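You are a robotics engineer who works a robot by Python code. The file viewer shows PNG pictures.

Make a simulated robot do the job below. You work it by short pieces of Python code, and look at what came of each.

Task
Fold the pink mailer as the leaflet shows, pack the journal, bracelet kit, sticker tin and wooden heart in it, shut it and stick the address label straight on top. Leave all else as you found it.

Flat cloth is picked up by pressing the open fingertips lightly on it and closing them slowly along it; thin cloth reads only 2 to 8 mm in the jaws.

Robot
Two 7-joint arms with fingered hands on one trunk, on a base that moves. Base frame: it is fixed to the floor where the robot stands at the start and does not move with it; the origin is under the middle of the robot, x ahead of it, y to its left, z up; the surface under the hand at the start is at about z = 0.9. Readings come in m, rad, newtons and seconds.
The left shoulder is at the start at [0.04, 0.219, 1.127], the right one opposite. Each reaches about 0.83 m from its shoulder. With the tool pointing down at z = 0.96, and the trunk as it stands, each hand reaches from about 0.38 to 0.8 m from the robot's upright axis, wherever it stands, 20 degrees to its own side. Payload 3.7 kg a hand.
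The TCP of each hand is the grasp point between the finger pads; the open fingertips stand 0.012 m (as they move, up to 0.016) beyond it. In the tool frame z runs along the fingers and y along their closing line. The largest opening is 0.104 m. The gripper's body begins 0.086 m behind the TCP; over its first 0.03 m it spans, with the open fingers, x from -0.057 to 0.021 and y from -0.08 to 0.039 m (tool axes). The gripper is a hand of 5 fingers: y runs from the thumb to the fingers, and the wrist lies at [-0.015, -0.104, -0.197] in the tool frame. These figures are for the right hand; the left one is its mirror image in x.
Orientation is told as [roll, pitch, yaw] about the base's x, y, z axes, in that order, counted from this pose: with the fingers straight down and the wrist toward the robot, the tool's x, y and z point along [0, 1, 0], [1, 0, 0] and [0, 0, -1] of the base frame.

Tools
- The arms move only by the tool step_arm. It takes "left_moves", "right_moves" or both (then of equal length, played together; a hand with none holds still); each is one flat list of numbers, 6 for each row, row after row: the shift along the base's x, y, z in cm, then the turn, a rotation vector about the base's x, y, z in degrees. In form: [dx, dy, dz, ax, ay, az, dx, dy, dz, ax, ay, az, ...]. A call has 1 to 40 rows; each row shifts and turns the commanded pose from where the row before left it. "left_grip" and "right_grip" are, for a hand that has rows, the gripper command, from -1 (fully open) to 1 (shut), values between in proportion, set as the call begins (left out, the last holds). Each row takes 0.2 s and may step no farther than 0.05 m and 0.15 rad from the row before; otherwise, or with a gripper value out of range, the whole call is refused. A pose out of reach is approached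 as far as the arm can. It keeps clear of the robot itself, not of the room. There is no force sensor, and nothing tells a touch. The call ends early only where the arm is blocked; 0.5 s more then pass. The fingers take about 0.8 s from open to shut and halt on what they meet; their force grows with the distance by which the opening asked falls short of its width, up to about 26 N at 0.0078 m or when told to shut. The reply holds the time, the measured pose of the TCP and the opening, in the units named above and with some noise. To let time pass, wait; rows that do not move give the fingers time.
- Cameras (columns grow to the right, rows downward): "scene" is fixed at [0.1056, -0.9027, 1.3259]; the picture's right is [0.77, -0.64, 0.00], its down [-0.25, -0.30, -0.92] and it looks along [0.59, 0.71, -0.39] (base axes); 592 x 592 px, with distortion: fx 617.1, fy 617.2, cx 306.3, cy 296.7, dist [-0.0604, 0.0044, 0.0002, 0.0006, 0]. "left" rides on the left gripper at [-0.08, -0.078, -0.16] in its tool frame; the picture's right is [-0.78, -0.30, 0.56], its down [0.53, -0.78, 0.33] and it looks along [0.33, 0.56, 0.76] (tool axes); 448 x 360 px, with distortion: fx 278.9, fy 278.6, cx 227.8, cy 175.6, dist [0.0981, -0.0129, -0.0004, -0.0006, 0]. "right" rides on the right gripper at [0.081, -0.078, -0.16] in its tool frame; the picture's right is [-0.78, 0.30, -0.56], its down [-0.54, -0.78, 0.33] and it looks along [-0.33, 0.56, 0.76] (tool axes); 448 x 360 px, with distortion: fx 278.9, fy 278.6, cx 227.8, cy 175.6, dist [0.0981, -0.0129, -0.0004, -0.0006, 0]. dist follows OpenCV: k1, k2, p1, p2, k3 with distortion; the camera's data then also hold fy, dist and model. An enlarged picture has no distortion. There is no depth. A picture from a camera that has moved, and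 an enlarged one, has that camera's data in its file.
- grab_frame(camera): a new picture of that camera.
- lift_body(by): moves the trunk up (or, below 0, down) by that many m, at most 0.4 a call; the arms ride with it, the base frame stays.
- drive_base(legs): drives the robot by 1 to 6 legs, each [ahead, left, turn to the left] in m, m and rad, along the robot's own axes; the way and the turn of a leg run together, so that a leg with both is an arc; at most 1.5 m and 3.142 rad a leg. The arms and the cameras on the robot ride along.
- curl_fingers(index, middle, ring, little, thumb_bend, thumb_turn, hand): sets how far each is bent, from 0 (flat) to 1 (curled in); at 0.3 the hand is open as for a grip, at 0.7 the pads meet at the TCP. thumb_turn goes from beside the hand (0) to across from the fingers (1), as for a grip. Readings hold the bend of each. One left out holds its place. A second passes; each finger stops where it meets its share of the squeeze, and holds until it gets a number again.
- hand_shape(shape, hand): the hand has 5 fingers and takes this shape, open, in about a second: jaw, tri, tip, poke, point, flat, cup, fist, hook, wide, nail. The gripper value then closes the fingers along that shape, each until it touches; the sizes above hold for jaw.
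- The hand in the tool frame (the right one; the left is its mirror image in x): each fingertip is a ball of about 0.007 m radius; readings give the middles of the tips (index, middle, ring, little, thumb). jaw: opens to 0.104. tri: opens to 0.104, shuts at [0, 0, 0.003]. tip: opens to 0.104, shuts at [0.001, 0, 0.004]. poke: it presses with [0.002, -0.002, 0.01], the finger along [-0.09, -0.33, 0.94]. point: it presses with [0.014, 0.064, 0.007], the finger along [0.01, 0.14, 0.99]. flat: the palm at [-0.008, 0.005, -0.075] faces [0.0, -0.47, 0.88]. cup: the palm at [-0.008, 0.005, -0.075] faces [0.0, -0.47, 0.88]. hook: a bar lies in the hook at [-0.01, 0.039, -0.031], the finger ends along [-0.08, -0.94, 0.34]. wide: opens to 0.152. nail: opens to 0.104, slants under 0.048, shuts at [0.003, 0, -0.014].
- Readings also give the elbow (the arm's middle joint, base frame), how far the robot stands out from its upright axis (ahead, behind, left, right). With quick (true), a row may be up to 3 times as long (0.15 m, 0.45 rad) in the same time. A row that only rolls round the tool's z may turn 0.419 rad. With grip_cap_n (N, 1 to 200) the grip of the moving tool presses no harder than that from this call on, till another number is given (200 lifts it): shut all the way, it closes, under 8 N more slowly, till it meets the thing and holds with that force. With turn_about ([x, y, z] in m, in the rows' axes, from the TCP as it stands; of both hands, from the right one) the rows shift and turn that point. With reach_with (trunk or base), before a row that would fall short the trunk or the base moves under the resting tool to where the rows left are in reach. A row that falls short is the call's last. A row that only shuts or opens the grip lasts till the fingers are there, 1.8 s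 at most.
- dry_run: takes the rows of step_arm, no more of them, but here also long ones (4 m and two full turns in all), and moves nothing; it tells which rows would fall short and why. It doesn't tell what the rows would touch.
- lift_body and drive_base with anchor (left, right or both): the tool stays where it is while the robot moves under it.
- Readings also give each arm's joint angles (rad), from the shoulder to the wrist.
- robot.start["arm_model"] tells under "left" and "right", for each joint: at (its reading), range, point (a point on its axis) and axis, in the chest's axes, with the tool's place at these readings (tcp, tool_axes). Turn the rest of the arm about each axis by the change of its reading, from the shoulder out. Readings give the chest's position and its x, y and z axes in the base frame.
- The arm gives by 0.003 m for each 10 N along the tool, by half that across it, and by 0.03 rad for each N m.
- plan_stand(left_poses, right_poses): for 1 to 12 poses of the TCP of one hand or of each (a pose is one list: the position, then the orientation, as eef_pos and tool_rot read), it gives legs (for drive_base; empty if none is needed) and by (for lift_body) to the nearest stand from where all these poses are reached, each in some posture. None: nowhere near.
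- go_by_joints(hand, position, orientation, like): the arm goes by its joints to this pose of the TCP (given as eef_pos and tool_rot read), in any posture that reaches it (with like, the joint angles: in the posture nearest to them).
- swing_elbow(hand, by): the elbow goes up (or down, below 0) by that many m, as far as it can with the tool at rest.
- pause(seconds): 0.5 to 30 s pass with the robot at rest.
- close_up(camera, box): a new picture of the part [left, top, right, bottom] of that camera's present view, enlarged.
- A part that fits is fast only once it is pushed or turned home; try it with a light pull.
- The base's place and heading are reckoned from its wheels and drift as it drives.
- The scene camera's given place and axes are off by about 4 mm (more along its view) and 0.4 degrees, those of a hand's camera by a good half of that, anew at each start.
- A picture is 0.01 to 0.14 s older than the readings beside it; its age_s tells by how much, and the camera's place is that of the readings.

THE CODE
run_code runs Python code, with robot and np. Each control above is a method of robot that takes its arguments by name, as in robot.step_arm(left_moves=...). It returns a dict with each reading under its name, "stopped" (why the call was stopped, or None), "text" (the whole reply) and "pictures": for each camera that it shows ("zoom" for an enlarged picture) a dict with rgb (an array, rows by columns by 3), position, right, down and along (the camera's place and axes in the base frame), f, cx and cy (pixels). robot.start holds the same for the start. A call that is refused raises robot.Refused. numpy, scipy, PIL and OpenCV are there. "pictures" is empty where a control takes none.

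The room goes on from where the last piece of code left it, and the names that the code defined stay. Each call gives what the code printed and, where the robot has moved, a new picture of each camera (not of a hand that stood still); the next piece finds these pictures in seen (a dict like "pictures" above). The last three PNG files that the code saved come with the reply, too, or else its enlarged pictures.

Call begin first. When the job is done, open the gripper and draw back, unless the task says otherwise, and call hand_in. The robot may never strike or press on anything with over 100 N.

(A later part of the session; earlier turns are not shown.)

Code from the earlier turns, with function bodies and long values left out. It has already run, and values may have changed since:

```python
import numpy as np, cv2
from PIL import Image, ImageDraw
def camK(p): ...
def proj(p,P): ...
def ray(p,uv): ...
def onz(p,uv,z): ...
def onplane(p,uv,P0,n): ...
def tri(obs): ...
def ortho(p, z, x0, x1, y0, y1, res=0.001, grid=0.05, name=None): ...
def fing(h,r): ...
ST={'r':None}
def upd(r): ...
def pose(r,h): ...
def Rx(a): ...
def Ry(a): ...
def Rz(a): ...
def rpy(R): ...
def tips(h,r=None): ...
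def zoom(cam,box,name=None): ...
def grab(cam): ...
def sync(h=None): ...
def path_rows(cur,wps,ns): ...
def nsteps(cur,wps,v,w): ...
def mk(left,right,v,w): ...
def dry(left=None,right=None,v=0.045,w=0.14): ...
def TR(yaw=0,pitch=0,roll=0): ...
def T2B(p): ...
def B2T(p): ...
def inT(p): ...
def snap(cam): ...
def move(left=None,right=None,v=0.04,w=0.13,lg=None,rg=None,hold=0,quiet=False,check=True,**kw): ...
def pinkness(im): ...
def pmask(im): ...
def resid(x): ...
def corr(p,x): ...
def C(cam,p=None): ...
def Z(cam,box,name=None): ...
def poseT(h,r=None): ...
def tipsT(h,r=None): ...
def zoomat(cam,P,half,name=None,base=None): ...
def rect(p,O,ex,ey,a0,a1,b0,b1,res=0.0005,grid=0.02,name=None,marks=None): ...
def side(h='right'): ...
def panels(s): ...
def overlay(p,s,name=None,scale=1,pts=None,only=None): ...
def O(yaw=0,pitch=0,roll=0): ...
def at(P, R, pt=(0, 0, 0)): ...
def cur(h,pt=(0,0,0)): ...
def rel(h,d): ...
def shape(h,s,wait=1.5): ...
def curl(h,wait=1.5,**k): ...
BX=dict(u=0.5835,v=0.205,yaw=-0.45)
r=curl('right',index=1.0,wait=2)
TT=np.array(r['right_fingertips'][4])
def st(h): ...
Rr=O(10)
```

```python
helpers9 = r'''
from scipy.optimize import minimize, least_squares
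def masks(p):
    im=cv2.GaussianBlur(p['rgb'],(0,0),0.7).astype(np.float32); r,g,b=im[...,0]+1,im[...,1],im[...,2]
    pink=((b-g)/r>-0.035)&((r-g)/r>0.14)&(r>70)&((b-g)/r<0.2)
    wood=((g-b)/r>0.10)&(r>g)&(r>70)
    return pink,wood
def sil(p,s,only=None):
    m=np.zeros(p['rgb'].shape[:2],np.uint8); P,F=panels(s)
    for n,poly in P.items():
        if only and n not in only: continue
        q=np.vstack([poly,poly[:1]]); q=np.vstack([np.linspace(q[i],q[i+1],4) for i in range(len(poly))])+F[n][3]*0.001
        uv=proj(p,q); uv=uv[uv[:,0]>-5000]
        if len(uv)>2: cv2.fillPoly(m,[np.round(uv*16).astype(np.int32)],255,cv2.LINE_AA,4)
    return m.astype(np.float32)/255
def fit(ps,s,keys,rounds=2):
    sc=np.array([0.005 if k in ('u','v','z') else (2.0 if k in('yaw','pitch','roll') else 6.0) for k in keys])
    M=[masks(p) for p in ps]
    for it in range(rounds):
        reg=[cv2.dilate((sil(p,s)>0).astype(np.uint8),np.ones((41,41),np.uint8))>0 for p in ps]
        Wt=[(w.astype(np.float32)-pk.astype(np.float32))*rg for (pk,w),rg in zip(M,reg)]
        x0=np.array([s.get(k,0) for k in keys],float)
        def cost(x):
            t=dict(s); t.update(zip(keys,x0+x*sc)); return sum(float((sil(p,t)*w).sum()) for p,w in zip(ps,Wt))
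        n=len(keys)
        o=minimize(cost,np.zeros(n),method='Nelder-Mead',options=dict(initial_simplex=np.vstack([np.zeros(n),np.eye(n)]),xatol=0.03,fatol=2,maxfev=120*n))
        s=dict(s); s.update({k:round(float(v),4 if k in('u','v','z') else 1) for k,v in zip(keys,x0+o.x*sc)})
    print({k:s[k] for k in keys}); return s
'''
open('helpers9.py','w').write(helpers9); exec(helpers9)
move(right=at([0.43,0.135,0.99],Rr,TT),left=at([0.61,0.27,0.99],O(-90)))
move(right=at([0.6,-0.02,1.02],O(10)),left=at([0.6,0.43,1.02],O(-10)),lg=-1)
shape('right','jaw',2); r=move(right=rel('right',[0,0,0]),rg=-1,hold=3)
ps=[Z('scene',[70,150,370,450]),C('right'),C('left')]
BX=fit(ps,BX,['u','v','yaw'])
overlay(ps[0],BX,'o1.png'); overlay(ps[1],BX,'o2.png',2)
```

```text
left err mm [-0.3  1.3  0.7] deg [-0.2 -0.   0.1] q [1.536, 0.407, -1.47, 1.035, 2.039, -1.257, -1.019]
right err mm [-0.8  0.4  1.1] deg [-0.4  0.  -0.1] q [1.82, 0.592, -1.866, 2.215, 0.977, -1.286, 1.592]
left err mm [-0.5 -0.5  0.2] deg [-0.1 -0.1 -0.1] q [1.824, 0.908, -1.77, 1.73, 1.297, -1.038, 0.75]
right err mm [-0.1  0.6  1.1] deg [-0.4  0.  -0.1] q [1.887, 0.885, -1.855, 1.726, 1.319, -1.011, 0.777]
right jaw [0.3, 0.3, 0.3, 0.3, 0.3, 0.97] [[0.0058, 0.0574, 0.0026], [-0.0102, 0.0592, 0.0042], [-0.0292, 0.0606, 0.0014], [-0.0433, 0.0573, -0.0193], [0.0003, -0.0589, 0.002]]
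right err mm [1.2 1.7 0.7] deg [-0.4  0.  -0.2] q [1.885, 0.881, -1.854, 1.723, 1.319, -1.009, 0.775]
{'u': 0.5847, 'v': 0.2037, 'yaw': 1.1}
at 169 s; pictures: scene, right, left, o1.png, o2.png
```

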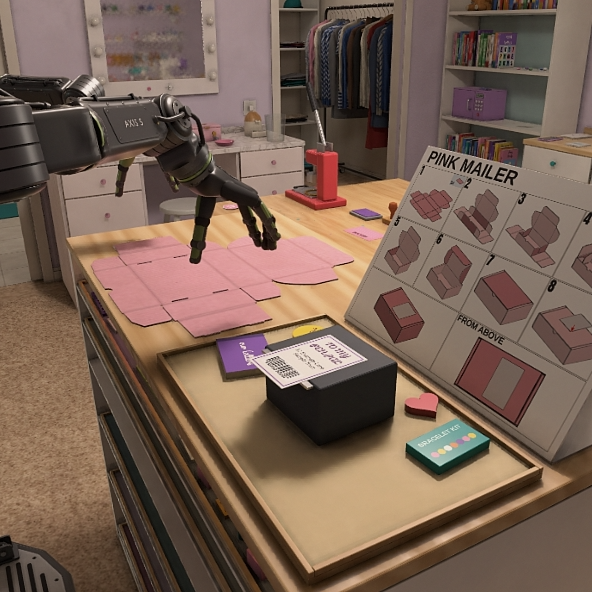

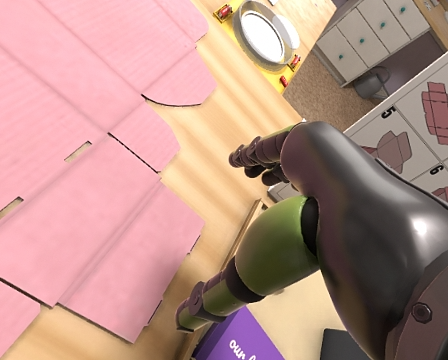

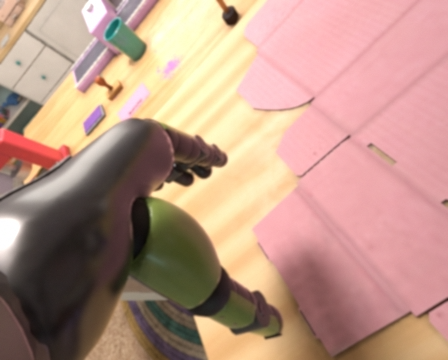

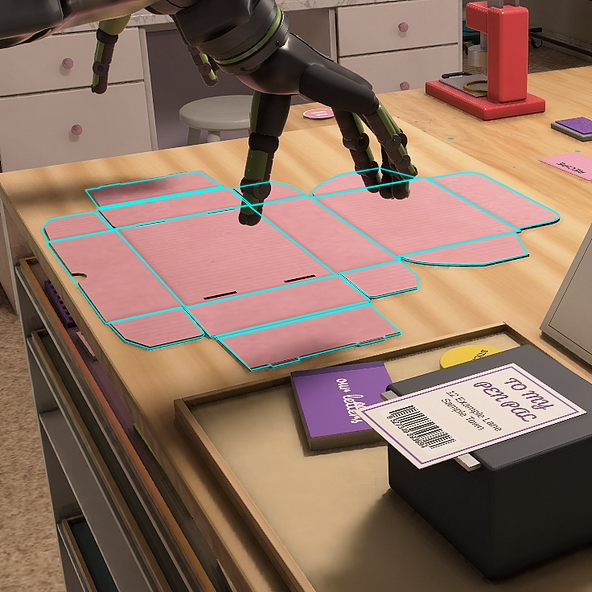

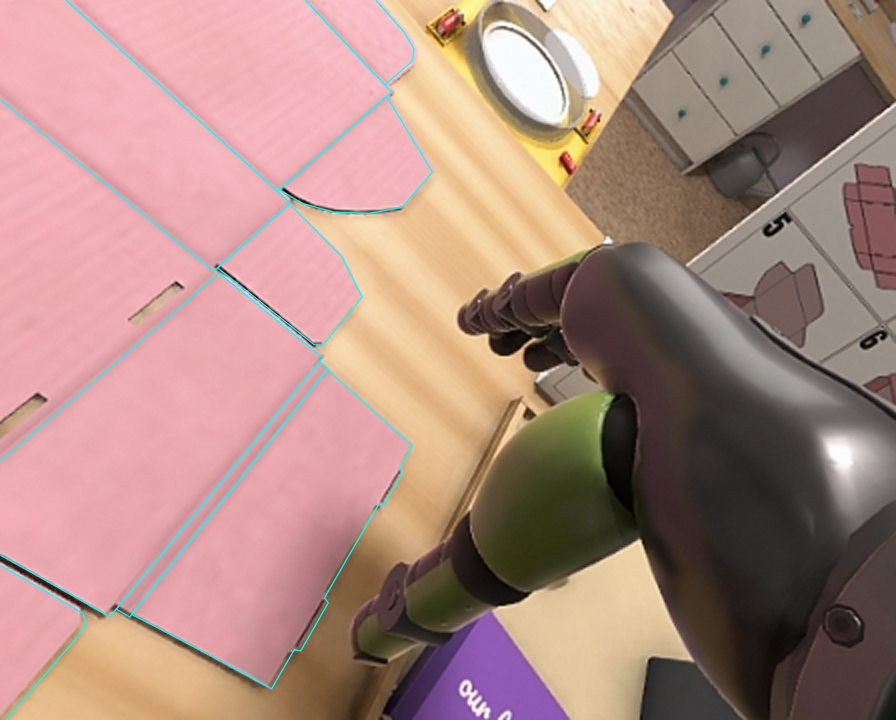

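```python
MR=np.array([-0.0105,0.059,0.004]); ML=np.array([0.0109,0.059,0.0031])
Rp=O(0,8)
move(right=at([0.68,-0.012,0.93],Rp,MR),left=at([0.68,0.422,0.93],Rp,ML))
move(right=at([0.68,-0.012,0.9075],Rp,MR),left=at([0.68,0.422,0.9075],Rp,ML),v=0.006,hold=1)
print(np.round(tipsT('right'),4),np.round(tipsT('left'),4))
move(right=at([0.614,-0.012,0.9075],Rp,MR),left=at([0.614,0.422,0.9075],Rp,ML),v=0.005,hold=1)
move(right=at([0.625,-0.012,1.0],Rp,MR),left=at([0.625,0.422,1.0],Rp,ML))
ps=[Z('scene',[50,150,350,450]),C('right'),C('left')]
BX=fit(ps,dict(BX,u=0.54,yaw=0),['u','v','yaw'])
overlay(ps[0],BX,'o1.png')
```

```text
left err mm [ 0.8 -2.6  1. ] deg [ 0.3 -0.1  0.2] q [1.681, 0.71, -1.806, 1.518, 1.253, -1.077, 0.929]
right err mm [ 0.7  2.  -0.2] deg [-0.2  0.1 -0. ] q [1.74, 0.695, -1.897, 1.513, 1.302, -1.03, 0.937]
left err mm [ 0.8 -0.   0.6] deg [ 0.1 -0.2  0.1] q [1.628, 0.705, -1.817, 1.506, 1.204, -1.031, 0.949]
right err mm [1.  0.8 1.2] deg [-0.3  0.1  0. ] q [1.696, 0.688, -1.92, 1.504, 1.262, -0.983, 0.965]
[[ 6.796e-01  5.000e-03  9.102e-01]
 [ 6.812e-01 -1.100e-02  9.085e-01]
 [ 6.830e-01 -3.000e-02  9.112e-01]
 [ 6.826e-01 -4.400e-02  9.322e-01]
 [ 5.646e-01 -4.000e-04  9.272e-01]] [[0.6803 0.4054 0.9087]
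 [0.6795 0.4218 0.9079]
 [0.6813 0.4394 0.9113]
 [0.6812 0.4542 0.9302]
 [0.5638 0.4113 0.9266]]
left err mm [2.6 0.7 1.7] deg [ 0.1 -0.2  0.2] q [1.688, 0.843, -1.873, 1.812, 1.122, -1.084, 1.124]
right err mm [1.2 0.9 2.7] deg [-0.3 -0.2 -0. ] q [1.759, 0.824, -1.96, 1.817, 1.152, -1.045, 1.152]
left err mm [1.9 1.  0.4] deg [ 0.2 -0.2  0.2] q [1.824, 0.833, -1.766, 1.765, 1.311, -1.236, 0.993]
right err mm [3.3 1.2 1.5] deg [-0.2  0.3 -0. ] q [1.902, 0.81, -1.869, 1.763, 1.356, -1.185, 1.011]
{'u': 0.5488, 'v': 0.2033, 'yaw': 1.0}
at 181 s; pictures: scene, right, left, o1.png
```

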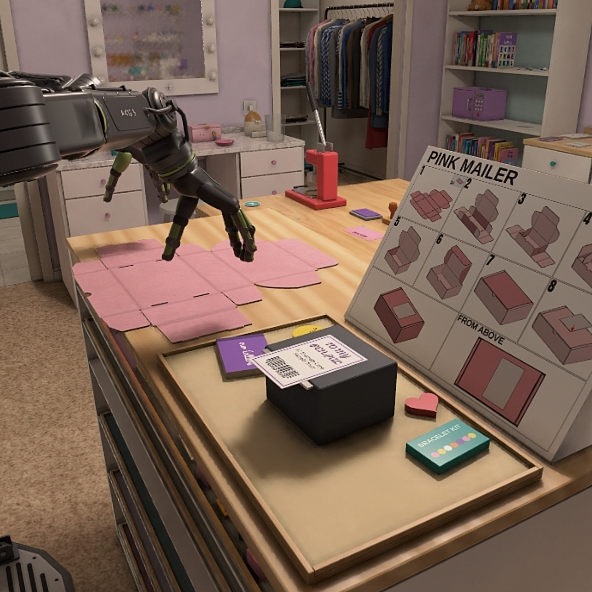

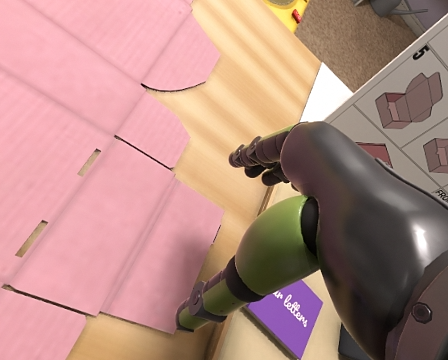

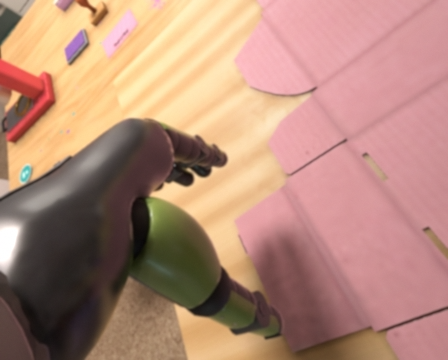

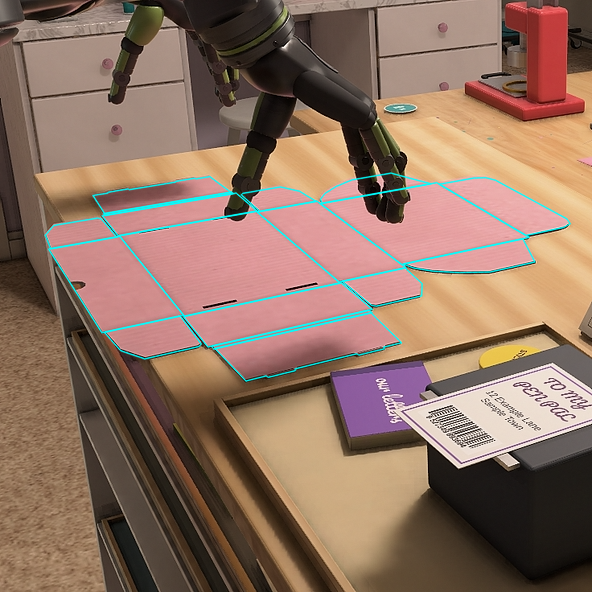

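```python
def bp(a,b,c=0,s=None):
    s=s or BX; return np.array([s['u'],s['v'],0])+Rz(s['yaw'])@np.array([a,b,0])+np.array([0,0,0.9+c])
move(left=at(bp(0.01,0.068,0.05),O(-90)),lg=-0.2,hold=2)
move(left=at(bp(0.01,0.068,0.0095),O(-90)),v=0.008,hold=1); st('left')
shape('right','nail',2)
move(right=rel('right',[0,0,0.01]),rg=0.1,hold=6)
r=curl('right',index=1.0,wait=2); TT=np.array(r['right_fingertips'][4])
Rr=O(15,-25)
P0=bp(-0.072-0.069-0.016,-0.05,0.07); P1=bp(-0.072-0.069-0.016,-0.05,-0.012); P2=bp(-0.072-0.06,-0.05,-0.012)
dry(right=[at(P0,Rr,TT),at(P1,Rr,TT),at(P2,Rr,TT),at(bp(-0.05,-0.05,0.06),Rr,TT)])
```

```text
left err mm [1.7 1.9 1.1] deg [-0.5  0.2  0.1] q [1.463, 0.555, -1.496, 1.349, 1.969, -1.121, -0.895]
left err mm [ 2.7 -0.1  5.3] deg [-0.3 -0.2  0.1] q [1.421, 0.543, -1.538, 1.328, 1.965, -1.059, -0.937]
   tips [[0.5548, 0.2333, 0.9118], [0.5604, 0.3114, 0.9116]] [0.46, 0.47, 0.46, 0.46, 0.46, 0.99]
right nail [0.31, 0.93, 0.95, 0.96, 0.3, 0.97] [[0.0006, 0.058, 0.0019], [-0.0089, -0.0041, -0.0467], [-0.0252, -0.0079, -0.055], [-0.0362, -0.008, -0.0623], [0.0003, -0.0589, 0.002]]
right err mm [ 1.8  1.2 -0.1] deg [-0.2  0.1 -0. ] q [1.915, 0.812, -1.857, 1.758, 1.374, -1.203, 0.997]
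right [1.0, 0.93, 0.95, 0.96, 0.39, 1.0] [[0.0051, -0.0042, -0.0577], [-0.0089, -0.0041, -0.0467], [-0.0252, -0.0079, -0.055], [-0.0362, -0.008, -0.0623], [0.0011, -0.0306, -0.0147]]
every row is in reach
right fingertips at the last pose, as now bent (base frame): [[0.525, 0.065, 1.011], [0.531, 0.051, 1.002], [0.526, 0.035, 1.008], [0.523, 0.023, 1.014], [0.52, 0.06, 0.96]]
at 196 s; pictures: scene, right, left
```

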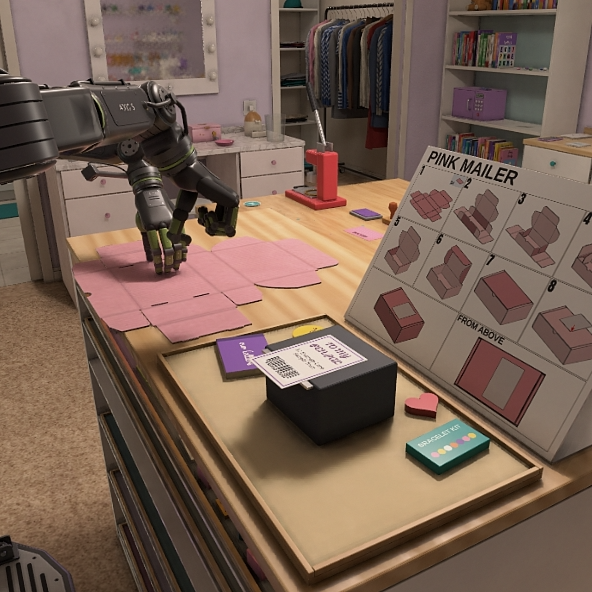

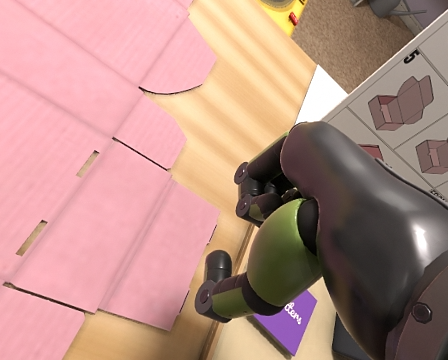

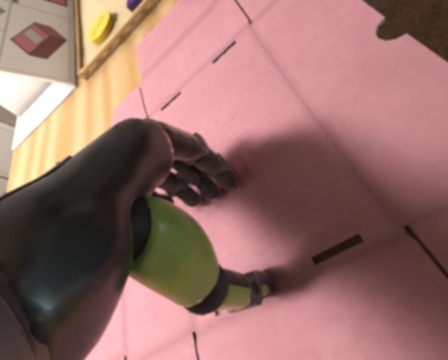

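```python
move(right=at(P0,Rr,TT))
a=C('right'); b=zoomat('scene',[0.42,0.15,0.86],0.12)
# draw the plane u=0.4335 in both views
i1=rect(a,[0.4335,0.4,0.9],[0,-1,0],[0,0,-1],0,0.4,-0.02,0.2,res=0.001)
i2=rect(b,[0.4335,0.4,0.9],[0,-1,0],[0,0,-1],0,0.4,-0.02,0.2,res=0.001)
Image.fromarray(np.vstack([i1,i2])).resize((800,880)).save('o1.png'); print(a['position'],b['position'])
```

```text
right err mm [4.2 1.7 1.9] deg [-0.3 -0.  -0.4] q [1.667, 0.548, -1.977, 2.513, 0.267, -1.58, 1.883]
[0.26664464 0.20062294 1.08404648] [ 0.26363053 -0.86537073  1.32979612]
at 198 s; pictures: scene, right, o1.png
```

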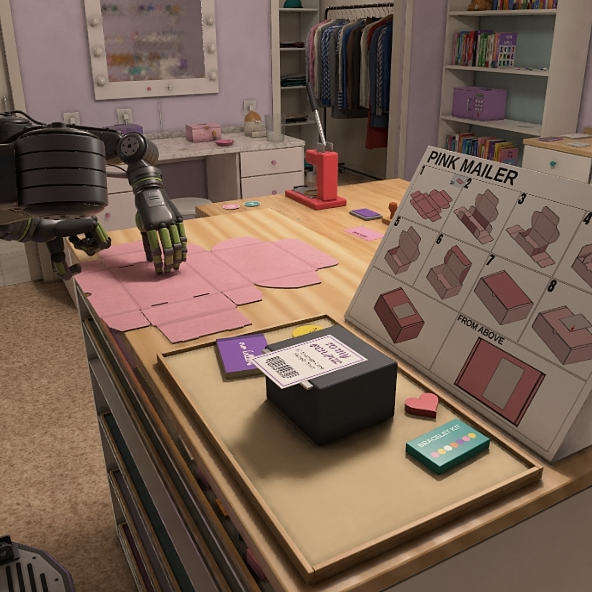

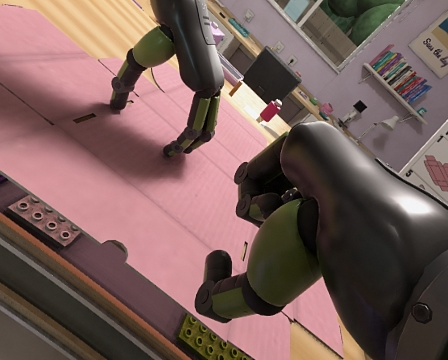

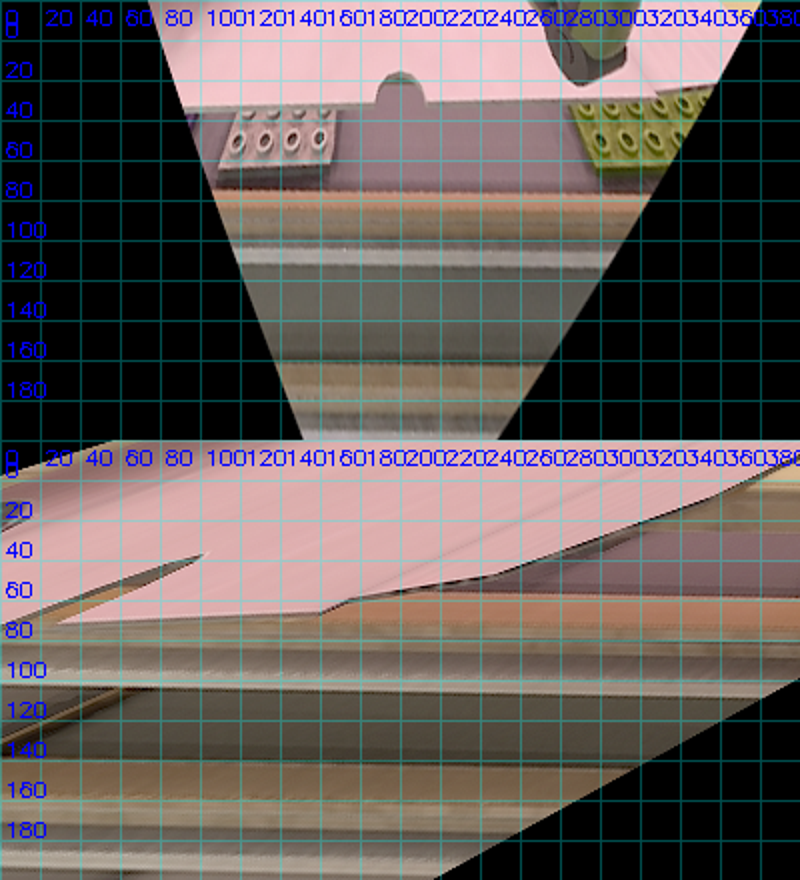

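```python
def arcF(ang,rho=0.060,off=0.0085,b=-0.05):
    A=np.radians(ang); return bp(-0.072-rho*np.cos(A)-off*np.sin(A),b,0.0015+rho*np.sin(A)-off*np.cos(A))
move(right=[at(P1,Rr,TT)],v=0.015)
move(right=[at(P2,Rr,TT)],v=0.008); st('right')
move(right=[at(arcF(a),Rr,TT) for a in range(0,46,5)],v=0.006,hold=1); st('right'); st('left')
overlay(Z('scene',[40,180,240,380]),dict(BX,F=45),'o1.png')
overlay(C('left'),dict(BX,F=45),'o2.png',2)
```

```text
right err mm [ 1.2  1.1 -0.2] deg [-0.2  0.1 -0.4] q [1.461, 0.503, -2.149, 2.382, -0.028, -1.566, 1.951]
right err mm [0.5 1.9 0.9] deg [-0.3  0.1 -0.4] q [1.497, 0.517, -2.133, 2.321, 0.01, -1.475, 1.941]
   tips [[0.4228, 0.1587, 0.9391], [0.4182, 0.1532, 0.889]] [1.0, 0.93, 0.95, 0.96, 0.39, 1.0]
right err mm [2.5 1.9 0.9] deg [-0.1 -0.4 -0.3] q [1.609, 0.552, -2.051, 2.363, 0.15, -1.445, 1.887]
   tips [[0.4359, 0.1586, 0.9887], [0.4302, 0.1525, 0.9357]] [1.0, 0.93, 0.95, 0.96, 0.38, 1.0]
   tips [[0.5552, 0.2335, 0.9113], [0.5597, 0.3101, 0.9121]] [0.47, 0.46, 0.46, 0.46, 0.46, 0.99]
at 204 s; pictures: scene, right, o1.png, o2.png
```

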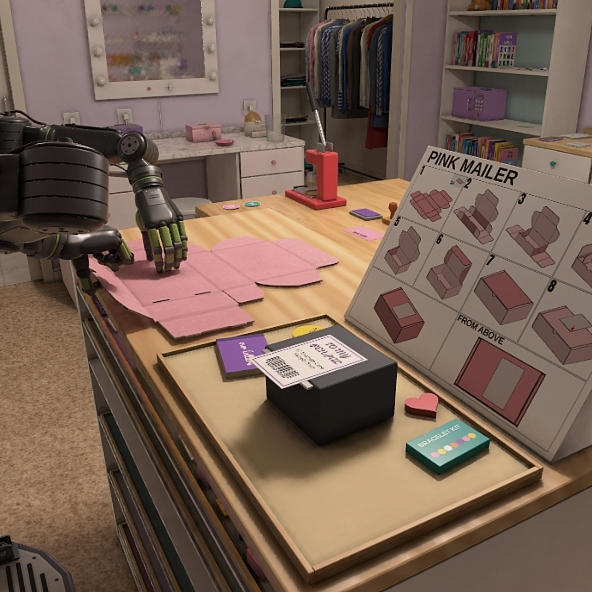

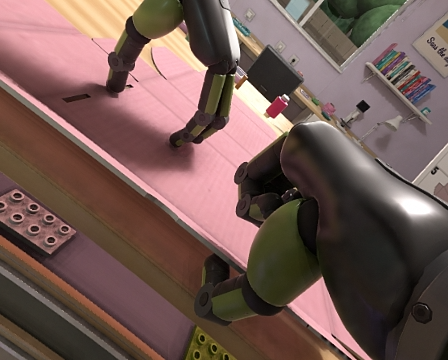

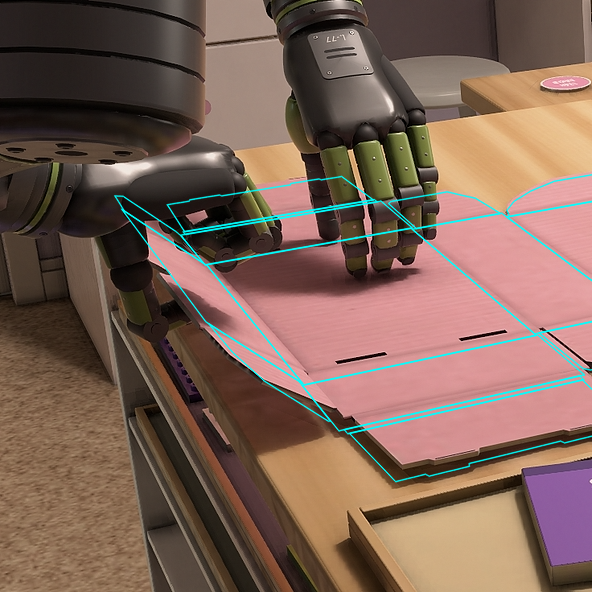

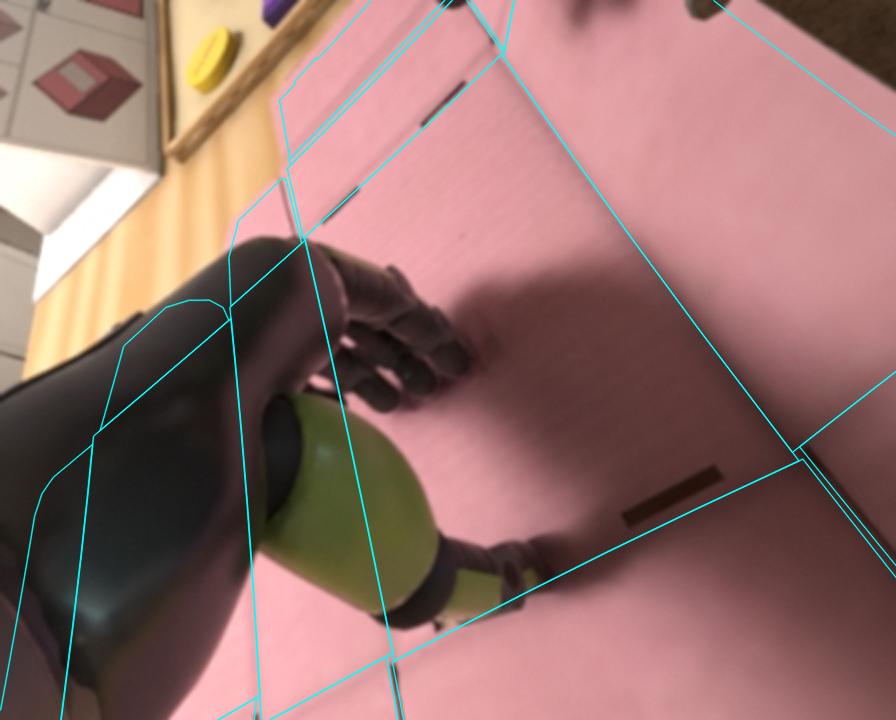

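```python
move(left=at(bp(0.01,0.068,0.006),O(-90)),v=0.002,hold=1); st('left')
move(right=[at(arcF(a,0.058),Rr,TT) for a in range(50,91,5)],v=0.006,hold=1); st('right'); st('left')
overlay(Z('scene',[40,180,240,380]),dict(BX,F=90),'o1.png')
overlay(C('right'),dict(BX,F=90),'o2.png',2)
```

```text
left err mm [ 2.  -0.7 10.9] deg [-0.8 -0.3  0.4] q [1.417, 0.545, -1.522, 1.326, 1.962, -1.061, -0.935]
   tips [[0.5547, 0.2334, 0.9126], [0.5592, 0.31, 0.9132]] [0.47, 0.46, 0.46, 0.46, 0.46, 0.99]
right err mm [-0.4 -0.1  0.5] deg [-0.2 -0.  -0.2] q [1.698, 0.576, -2.011, 2.269, 0.269, -1.302, 1.827]
   tips [[0.4733, 0.1574, 1.0101], [0.4674, 0.1519, 0.9583]] [1.0, 0.93, 0.95, 0.96, 0.38, 1.0]
   tips [[0.5559, 0.2321, 0.9109], [0.5608, 0.3092, 0.9113]] [0.46, 0.46, 0.46, 0.46, 0.47, 1.0]
at 207 s; pictures: scene, right, o1.png, o2.png
```

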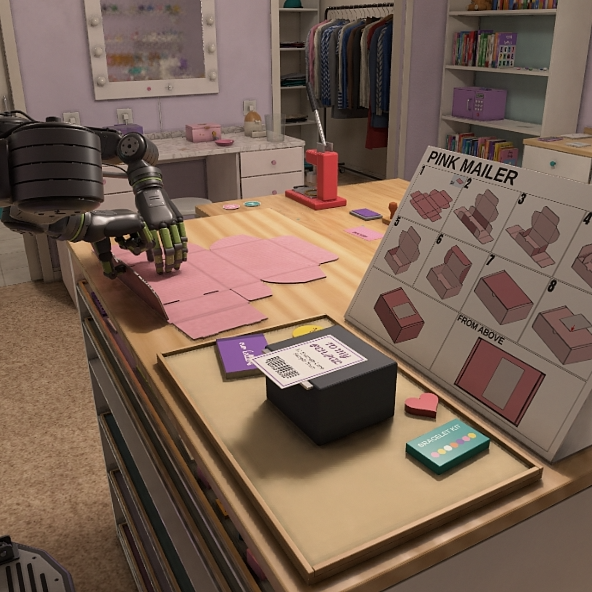

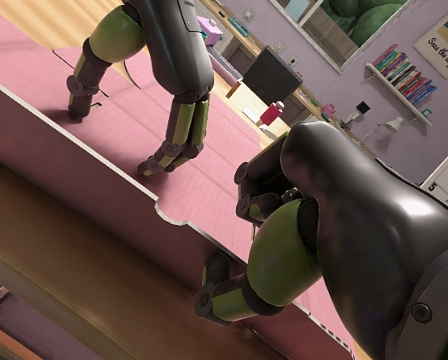

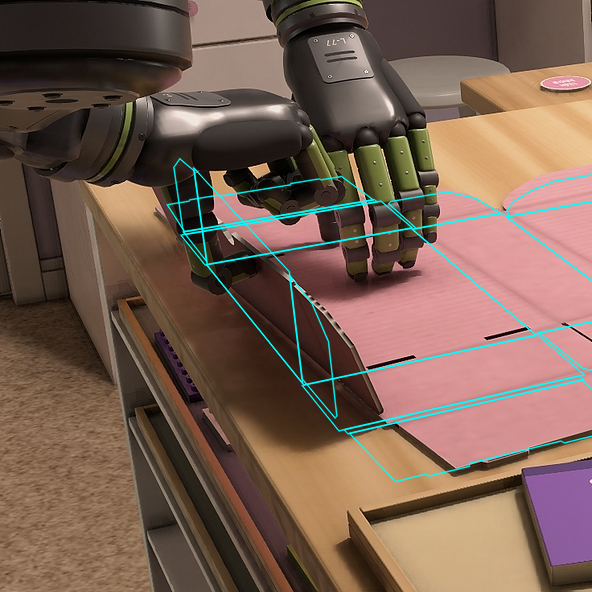

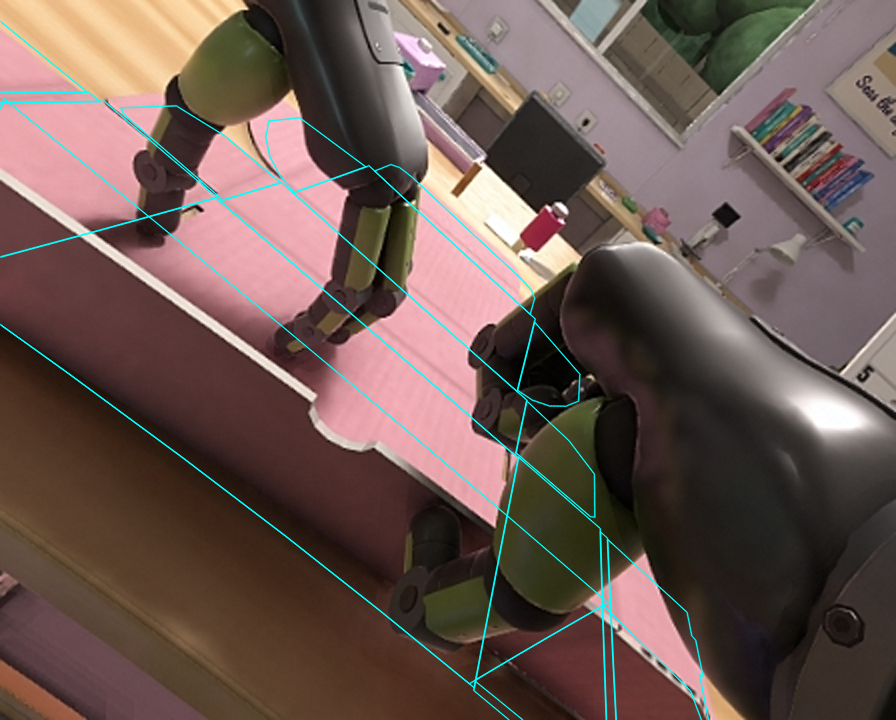

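```python
move(right=[at(bp(-0.13,-0.05,0.04),Rr,TT),at(bp(-0.155,-0.055,0.04),Rr,TT)],v=0.01)
move(right=[at(bp(-0.15,-0.07,0.12),O(25,-15),TT)],v=0.02)
move(right=at([0.5,0.03,1.04],O(55,0)),left=at(bp(0.01,0.068,0.10),O(-90)))
ps=[Z('scene',[50,150,350,450]),C('right'),C('left')]
BX=fit(ps,dict(BX,F=60,yaw=7,u=0.555),['u','v','yaw','F'])
overlay(ps[0],BX,'o1.png'); overlay(ps[1],BX,'o2.png',2)
```

```text
right err mm [0.8 1.3 1.6] deg [-0.2 -0.  -0.3] q [1.613, 0.546, -2.059, 2.487, 0.154, -1.567, 1.913]
right err mm [ 0.3  1.3 -0.7] deg [-0.1 -0.1 -0.3] q [1.93, 0.733, -1.923, 2.471, 0.696, -1.159, 1.595]
left err mm [ 1.7  0.7 -0.2] deg [-0.3 -0.1  0.2] q [1.567, 0.557, -1.499, 1.356, 2.025, -1.178, -0.85]
right err mm [2.5 1.  3.7] deg [-0.1 -0.2 -0. ] q [2.089, 0.981, -2.021, 1.908, 1.915, -0.829, -0.148]
{'u': 0.559, 'v': 0.2032, 'yaw': 5.5, 'F': 42.5}
at 211 s; pictures: scene, right, left, o1.png, o2.png
```

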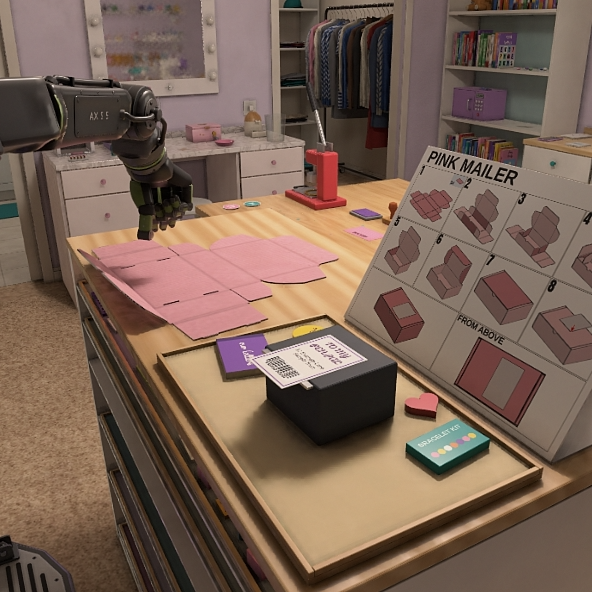

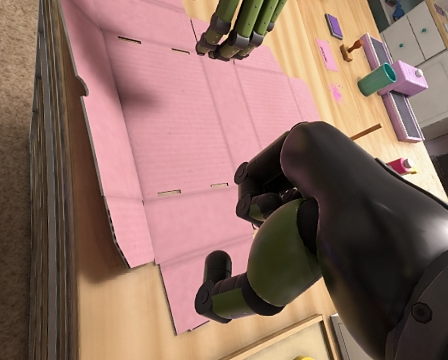

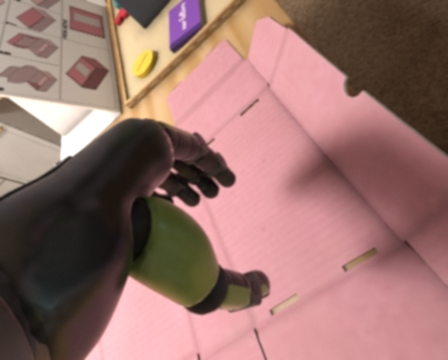

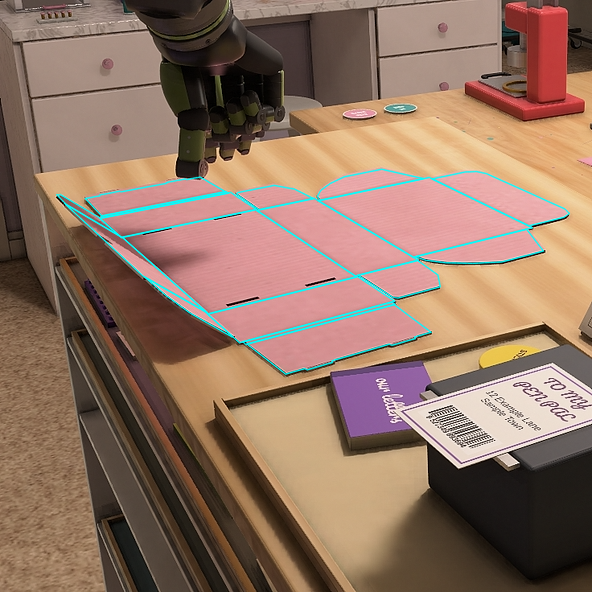

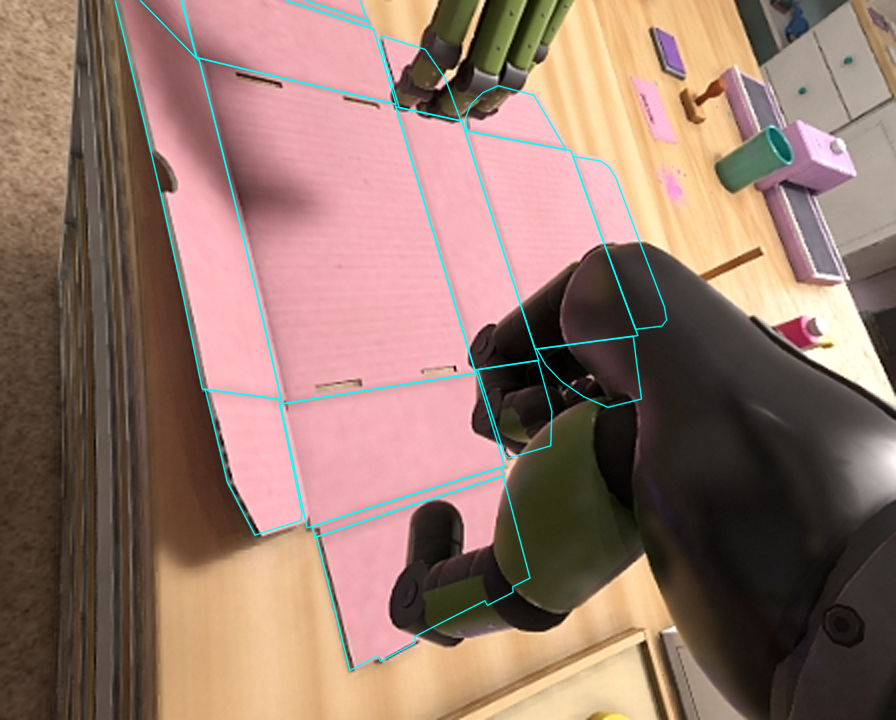

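```python
shape('right','point',2); r=curl('right',index=0.0,wait=2); IR=np.array(r['right_fingertips'][0])
y=BX['yaw']
move(left=at(bp(0.02,0.0,0.06),O(-90+y)),lg=-1,hold=3)
move(left=at(bp(0.02,0.0,0.008),O(-90+y)),v=0.008,hold=1); st('left')
Rr=O(45,-20)
def arcF(ang,rho=0.056,off=0.0085,b=-0.025):
    A=np.radians(ang); return bp(-0.072-rho*np.cos(A)-off*np.sin(A),b,0.0015+rho*np.sin(A)-off*np.cos(A))
wp=[at(bp(-0.16,-0.08,0.12),Rr,IR),at(bp(-0.155,-0.05,0.025),Rr,IR),at(arcF(35),Rr,IR)]
dry(right=wp+[at(arcF(a),Rr,IR) for a in (60,90,130)])
```

```text
right point [0.29, 1.0, 1.0, 1.0, 0.99, 0.88] [[0.0138, 0.0614, -0.0001], [-0.01, -0.0073, -0.0578], [-0.0236, -0.0103, -0.0624], [-0.0372, -0.0106, -0.0666], [0.0172, 0.0312, -0.0274]]
right [0.0, 1.0, 1.0, 1.0, 0.99, 0.88] [[0.0112, 0.0959, -0.0241], [-0.01, -0.0073, -0.0578], [-0.0236, -0.0103, -0.0624], [-0.0372, -0.0106, -0.0666], [0.0172, 0.0312, -0.0274]]
left err mm [ 2.8  0.9 -0.5] deg [ 0.  -0.3 -0.1] q [1.508, 0.372, -1.529, 1.225, 1.922, -1.056, -0.74]
left err mm [1.4 0.1 5.1] deg [-0.7 -0.6 -0. ] q [1.449, 0.368, -1.583, 1.208, 1.93, -0.963, -0.799]
   tips [[0.5797, 0.1455, 0.9104], [0.575, 0.2644, 0.9113]] [0.31, 0.3, 0.3, 0.31, 0.34, 0.97]
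right hand would fall short: row 4 (row 4: joint 4 at its end (1 is at the shoulder); short by 0.031 m and 0.07 rad; another posture of the arm reaches the last pose; with reach_with the robot looks for a place from which the rows are in reach)
right fingertips at the last pose, as now bent (base frame): [[0.544, 0.078, 0.951], [0.466, -0.001, 0.948], [0.471, -0.015, 0.95], [0.477, -0.026, 0.955], [0.489, 0.048, 0.931]]
at 222 s; pictures: scene, right, left
```

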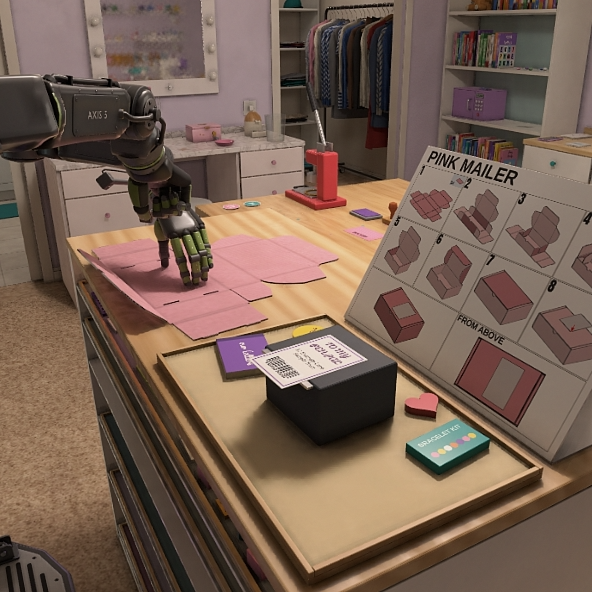

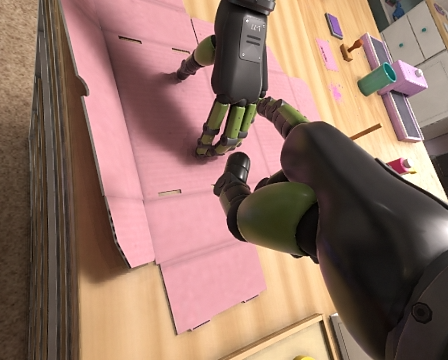

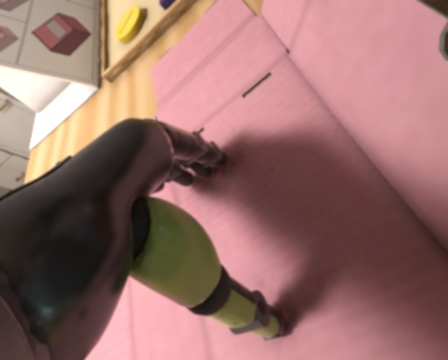

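```python
helpers10 = r'''
def wrist(h,ps):
    p,R=ps; return p+R@np.array([-0.015 if h=='right' else 0.015,-0.104,-0.197])
def shoulder(h):
    r=ST['r']; return np.array(r['chest position'])+np.array(r['chest axes']).T@np.array([0.0383,-0.217 if h=='right' else 0.2213,0])
def wd(h,wps):
    for ps in (wps if isinstance(wps,list) else [wps]):
        w=wrist(h,ps); print('  wrist',np.round(B2T(w),3),'d %.3f'%np.linalg.norm(w-shoulder(h)))
def bp(a,b,c=0,s=None):
    s=s or BX; return np.array([s['u'],s['v'],0])+Rz(s['yaw'])@np.array([a,b,0])+np.array([0,0,0.9+c])
def st(h): 
    r=ST['r']; print('   tips',np.round(tipsT(h)[[0,4]],4).tolist(),r[h+'_bend'])
'''
open('helpers10.py','w').write(helpers10); exec(helpers10)
print(B2T(shoulder('right')),B2T(shoulder('left')))
wd('right',at(P0,O(15,-25),TT)); wd('right',wp)
Rr=O(65,-20)
wp=[at(bp(-0.14,-0.10,0.11),Rr,IR),at(bp(-0.15,-0.06,0.025),Rr,IR),at(arcF(35),Rr,IR)]
wd('right',wp)
dry(right=wp+[at(arcF(a),Rr,IR) for a in (60,90,130)])
```

```text
[ 0.0734913  -0.01257345  1.17525575] [0.07298235 0.42574148 1.17543107]
  wrist [0.258 0.098 1.104] d 0.227
  wrist [ 0.251 -0.085  1.114] d 0.201
  wrist [ 0.253 -0.055  1.019] d 0.242
  wrist [ 0.283 -0.027  1.021] d 0.261
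  wrist [ 0.349 -0.145  1.104] d 0.313
  wrist [ 0.335 -0.106  1.019] d 0.318
  wrist [ 0.359 -0.068  1.021] d 0.329
every row is in reach
right fingertips at the last pose, as now bent (base frame): [[0.544, 0.078, 0.951], [0.498, -0.022, 0.948], [0.507, -0.034, 0.951], [0.516, -0.042, 0.955], [0.503, 0.031, 0.932]]
at 224 s; pictures: scene
```

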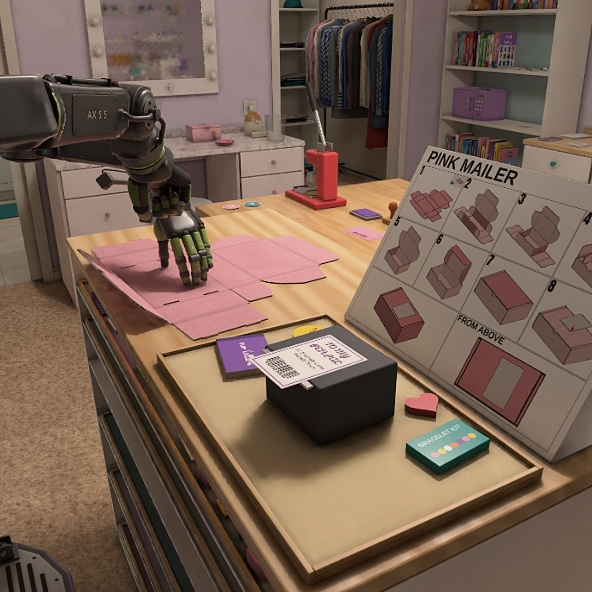

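```python
r=shape('right','point',2); IR=np.array(r['right_fingertips'][0])
Rr=O(8,-12)
wp=[at(bp(-0.10,-0.04,0.13),Rr,IR),at(bp(-0.15,-0.025,0.09),Rr,IR),at(bp(-0.15,-0.025,0.03),Rr,IR)]
wd('right',wp)
d=dry(right=wp+[at(arcF(a),Rr,IR) for a in (60,90,130)])
if 'every row' in d['text']:
    move(right=wp,v=0.025)
    move(right=[at(arcF(a,0.056),Rr,IR) for a in range(40,101,5)],v=0.006,hold=1); st('right'); st('left')
    overlay(Z('scene',[40,180,240,380]),dict(BX,F=100),'o1.png')
    overlay(C('right'),dict(BX,F=100),'o2.png',2)
```

```text
right point [0.28, 1.0, 1.0, 1.0, 0.99, 0.88] [[0.0145, 0.0629, 0.0002], [-0.01, -0.0073, -0.0578], [-0.0236, -0.0103, -0.0624], [-0.0372, -0.0106, -0.0666], [0.0172, 0.0312, -0.0274]]
  wrist [0.265 0.096 1.188] d 0.221
  wrist [0.214 0.106 1.148] d 0.186
  wrist [0.214 0.106 1.088] d 0.203
right hand would fall short: row 7, 8, 9 (row 7: joint 4 at its end (1 is at the shoulder); short by 0.011 m and 0.052 rad; another posture of the arm reaches the last pose; with reach_with the robot looks for a place from which the rows are in reach)
right fingertips at the last pose, as now bent (base frame): [[0.544, 0.078, 0.951], [0.462, 0.058, 0.993], [0.458, 0.044, 0.997], [0.456, 0.031, 1.002], [0.507, 0.083, 0.971]]
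at 230 s; pictures: scene, right
```

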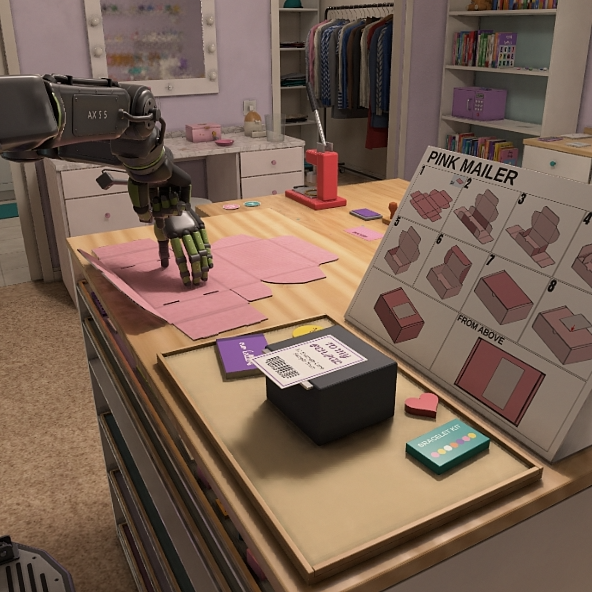

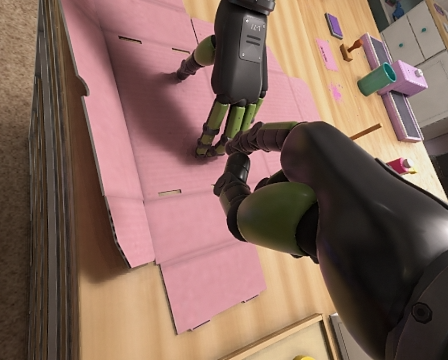

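```python
Rr=O(-8,0)
wp=[at(bp(-0.09,-0.04,0.12),Rr,IR),at(bp(-0.145,-0.025,0.08),Rr,IR),at(bp(-0.145,-0.025,0.035),Rr,IR)]
wd('right',wp)
d=dry(right=wp+[at(arcF(a),Rr,IR) for a in (60,90,130)])
if 'every row' in d['text']:
    move(right=wp,v=0.025)
    move(right=[at(arcF(a,0.056),Rr,IR) for a in range(45,101,5)],v=0.006,hold=1); st('right'); st('left')
    overlay(Z('scene',[40,180,240,380]),dict(BX,F=100),'o1.png')
    overlay(C('right'),dict(BX,F=100),'o2.png',2)
```

```text
wrist [0.304 0.149 1.217] d 0.284
  wrist [0.248 0.158 1.177] d 0.244
  wrist [0.248 0.158 1.132] d 0.248
every row is in reach
right fingertips at the last pose, as now bent (base frame): [[0.544, 0.077, 0.951], [0.47, 0.077, 1.009], [0.462, 0.065, 1.013], [0.458, 0.053, 1.018], [0.514, 0.091, 0.978]]
right err mm [1.6 0.5 2.4] deg [-0.1  0.2 -0.1] q [1.962, 0.197, -2.056, 2.433, 1.065, -1.496, 2.443]
right err mm [0.5 3.2 0.1] deg [-0.2  0.6 -0.1] q [1.941, 0.309, -1.99, 2.213, 1.098, -1.424, 2.122]
   tips [[0.4907, 0.174, 0.9573], [0.4608, 0.1819, 0.9854]] [0.29, 1.0, 1.0, 1.0, 0.99, 0.88]
   tips [[0.5829, 0.146, 0.9101], [0.5768, 0.265, 0.9105]] [0.31, 0.3, 0.3, 0.31, 0.34, 0.97]
at 241 s; pictures: scene, right, o1.png, o2.png
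```

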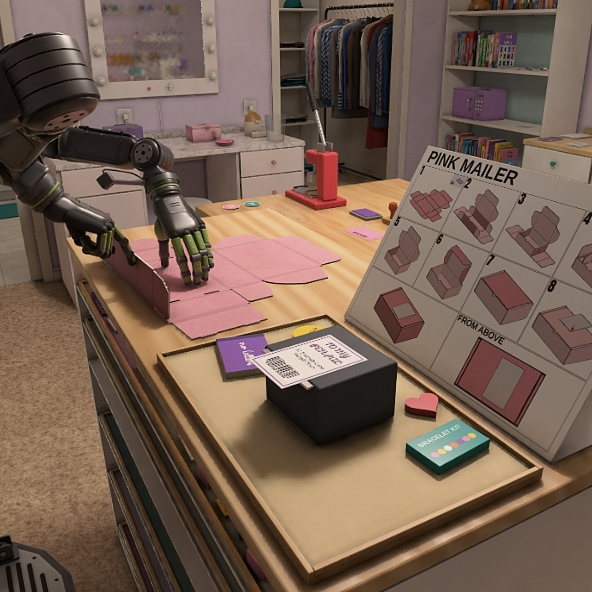

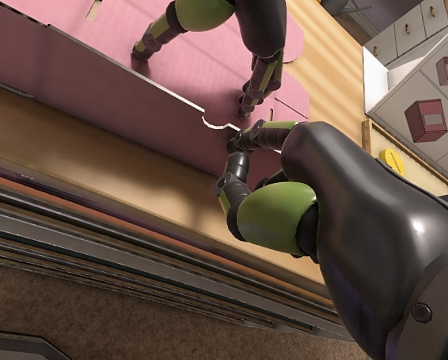

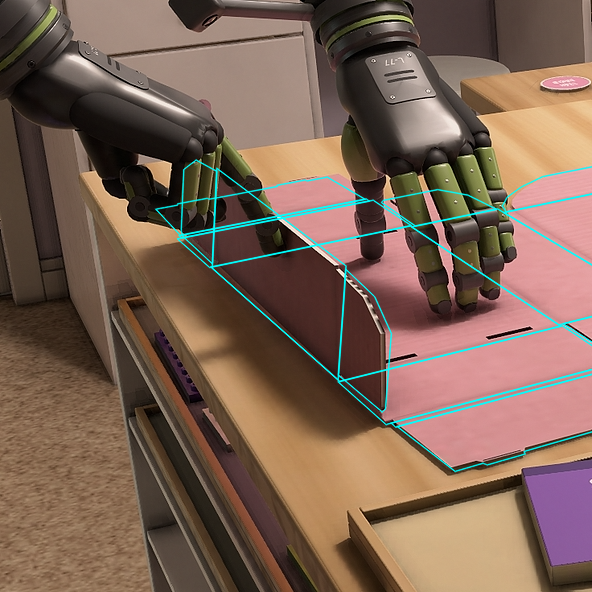

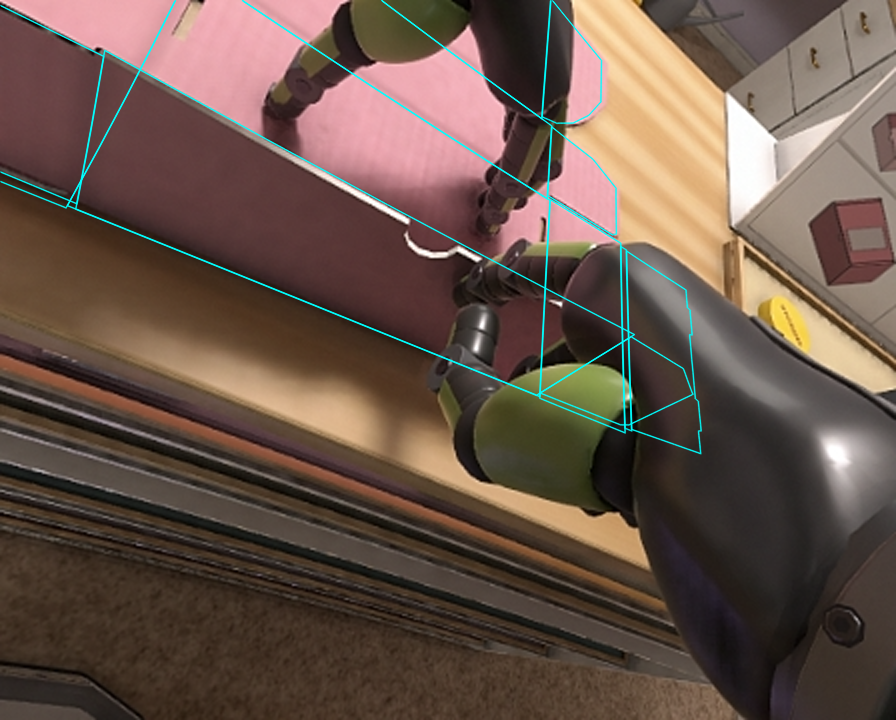

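```python
move(right=[at(arcF(a,0.055),Rr,IR) for a in range(105,131,5)],v=0.005,hold=3); st('right'); st('left')
ps=[Z('scene',[40,180,240,380]),C('right')]
t=fit(ps,dict(BX,F=126),['u','v','yaw','F'])
overlay(ps[0],dict(BX,F=126),'o1.png')
move(right=[at(arcF(a,0.057),Rr,IR) for a in range(120,69,-10)],v=0.008)
move(right=at(bp(-0.10,-0.025,0.11),Rr,IR),v=0.02)
ps=[Z('scene',[40,180,240,380]),C('right')]
BX=fit(ps,dict(BX,F=90),['u','v','yaw','F'])
overlay(ps[0],BX,'o2.png'); overlay(ps[1],BX,'o3.png',2)
```

```text
right err mm [1.  3.  0.2] deg [-0.2  0.3 -0. ] q [1.909, 0.314, -2.009, 2.122, 1.063, -1.381, 2.053]
   tips [[0.5192, 0.1762, 0.9486], [0.4886, 0.1844, 0.9767]] [0.28, 1.0, 1.0, 1.0, 0.99, 0.88]
   tips [[0.5832, 0.1465, 0.9097], [0.5775, 0.2649, 0.9093]] [0.31, 0.3, 0.3, 0.31, 0.35, 0.97]
{'u': 0.5626, 'v': 0.2039, 'yaw': 4.4, 'F': 150.8}
right err mm [3.  1.7 2. ] deg [-0.1  0.2 -0.2] q [1.929, 0.295, -1.99, 2.304, 1.075, -1.478, 2.22]
right err mm [1.6 1.6 0.3] deg [-0.1  0.2 -0.2] q [2.054, 0.346, -1.869, 2.304, 1.26, -1.494, 2.117]
{'u': 0.5631, 'v': 0.2041, 'yaw': 4.2, 'F': 92.3}
at 252 s; pictures: scene, right, o1.png, o2.png, o3.png
```

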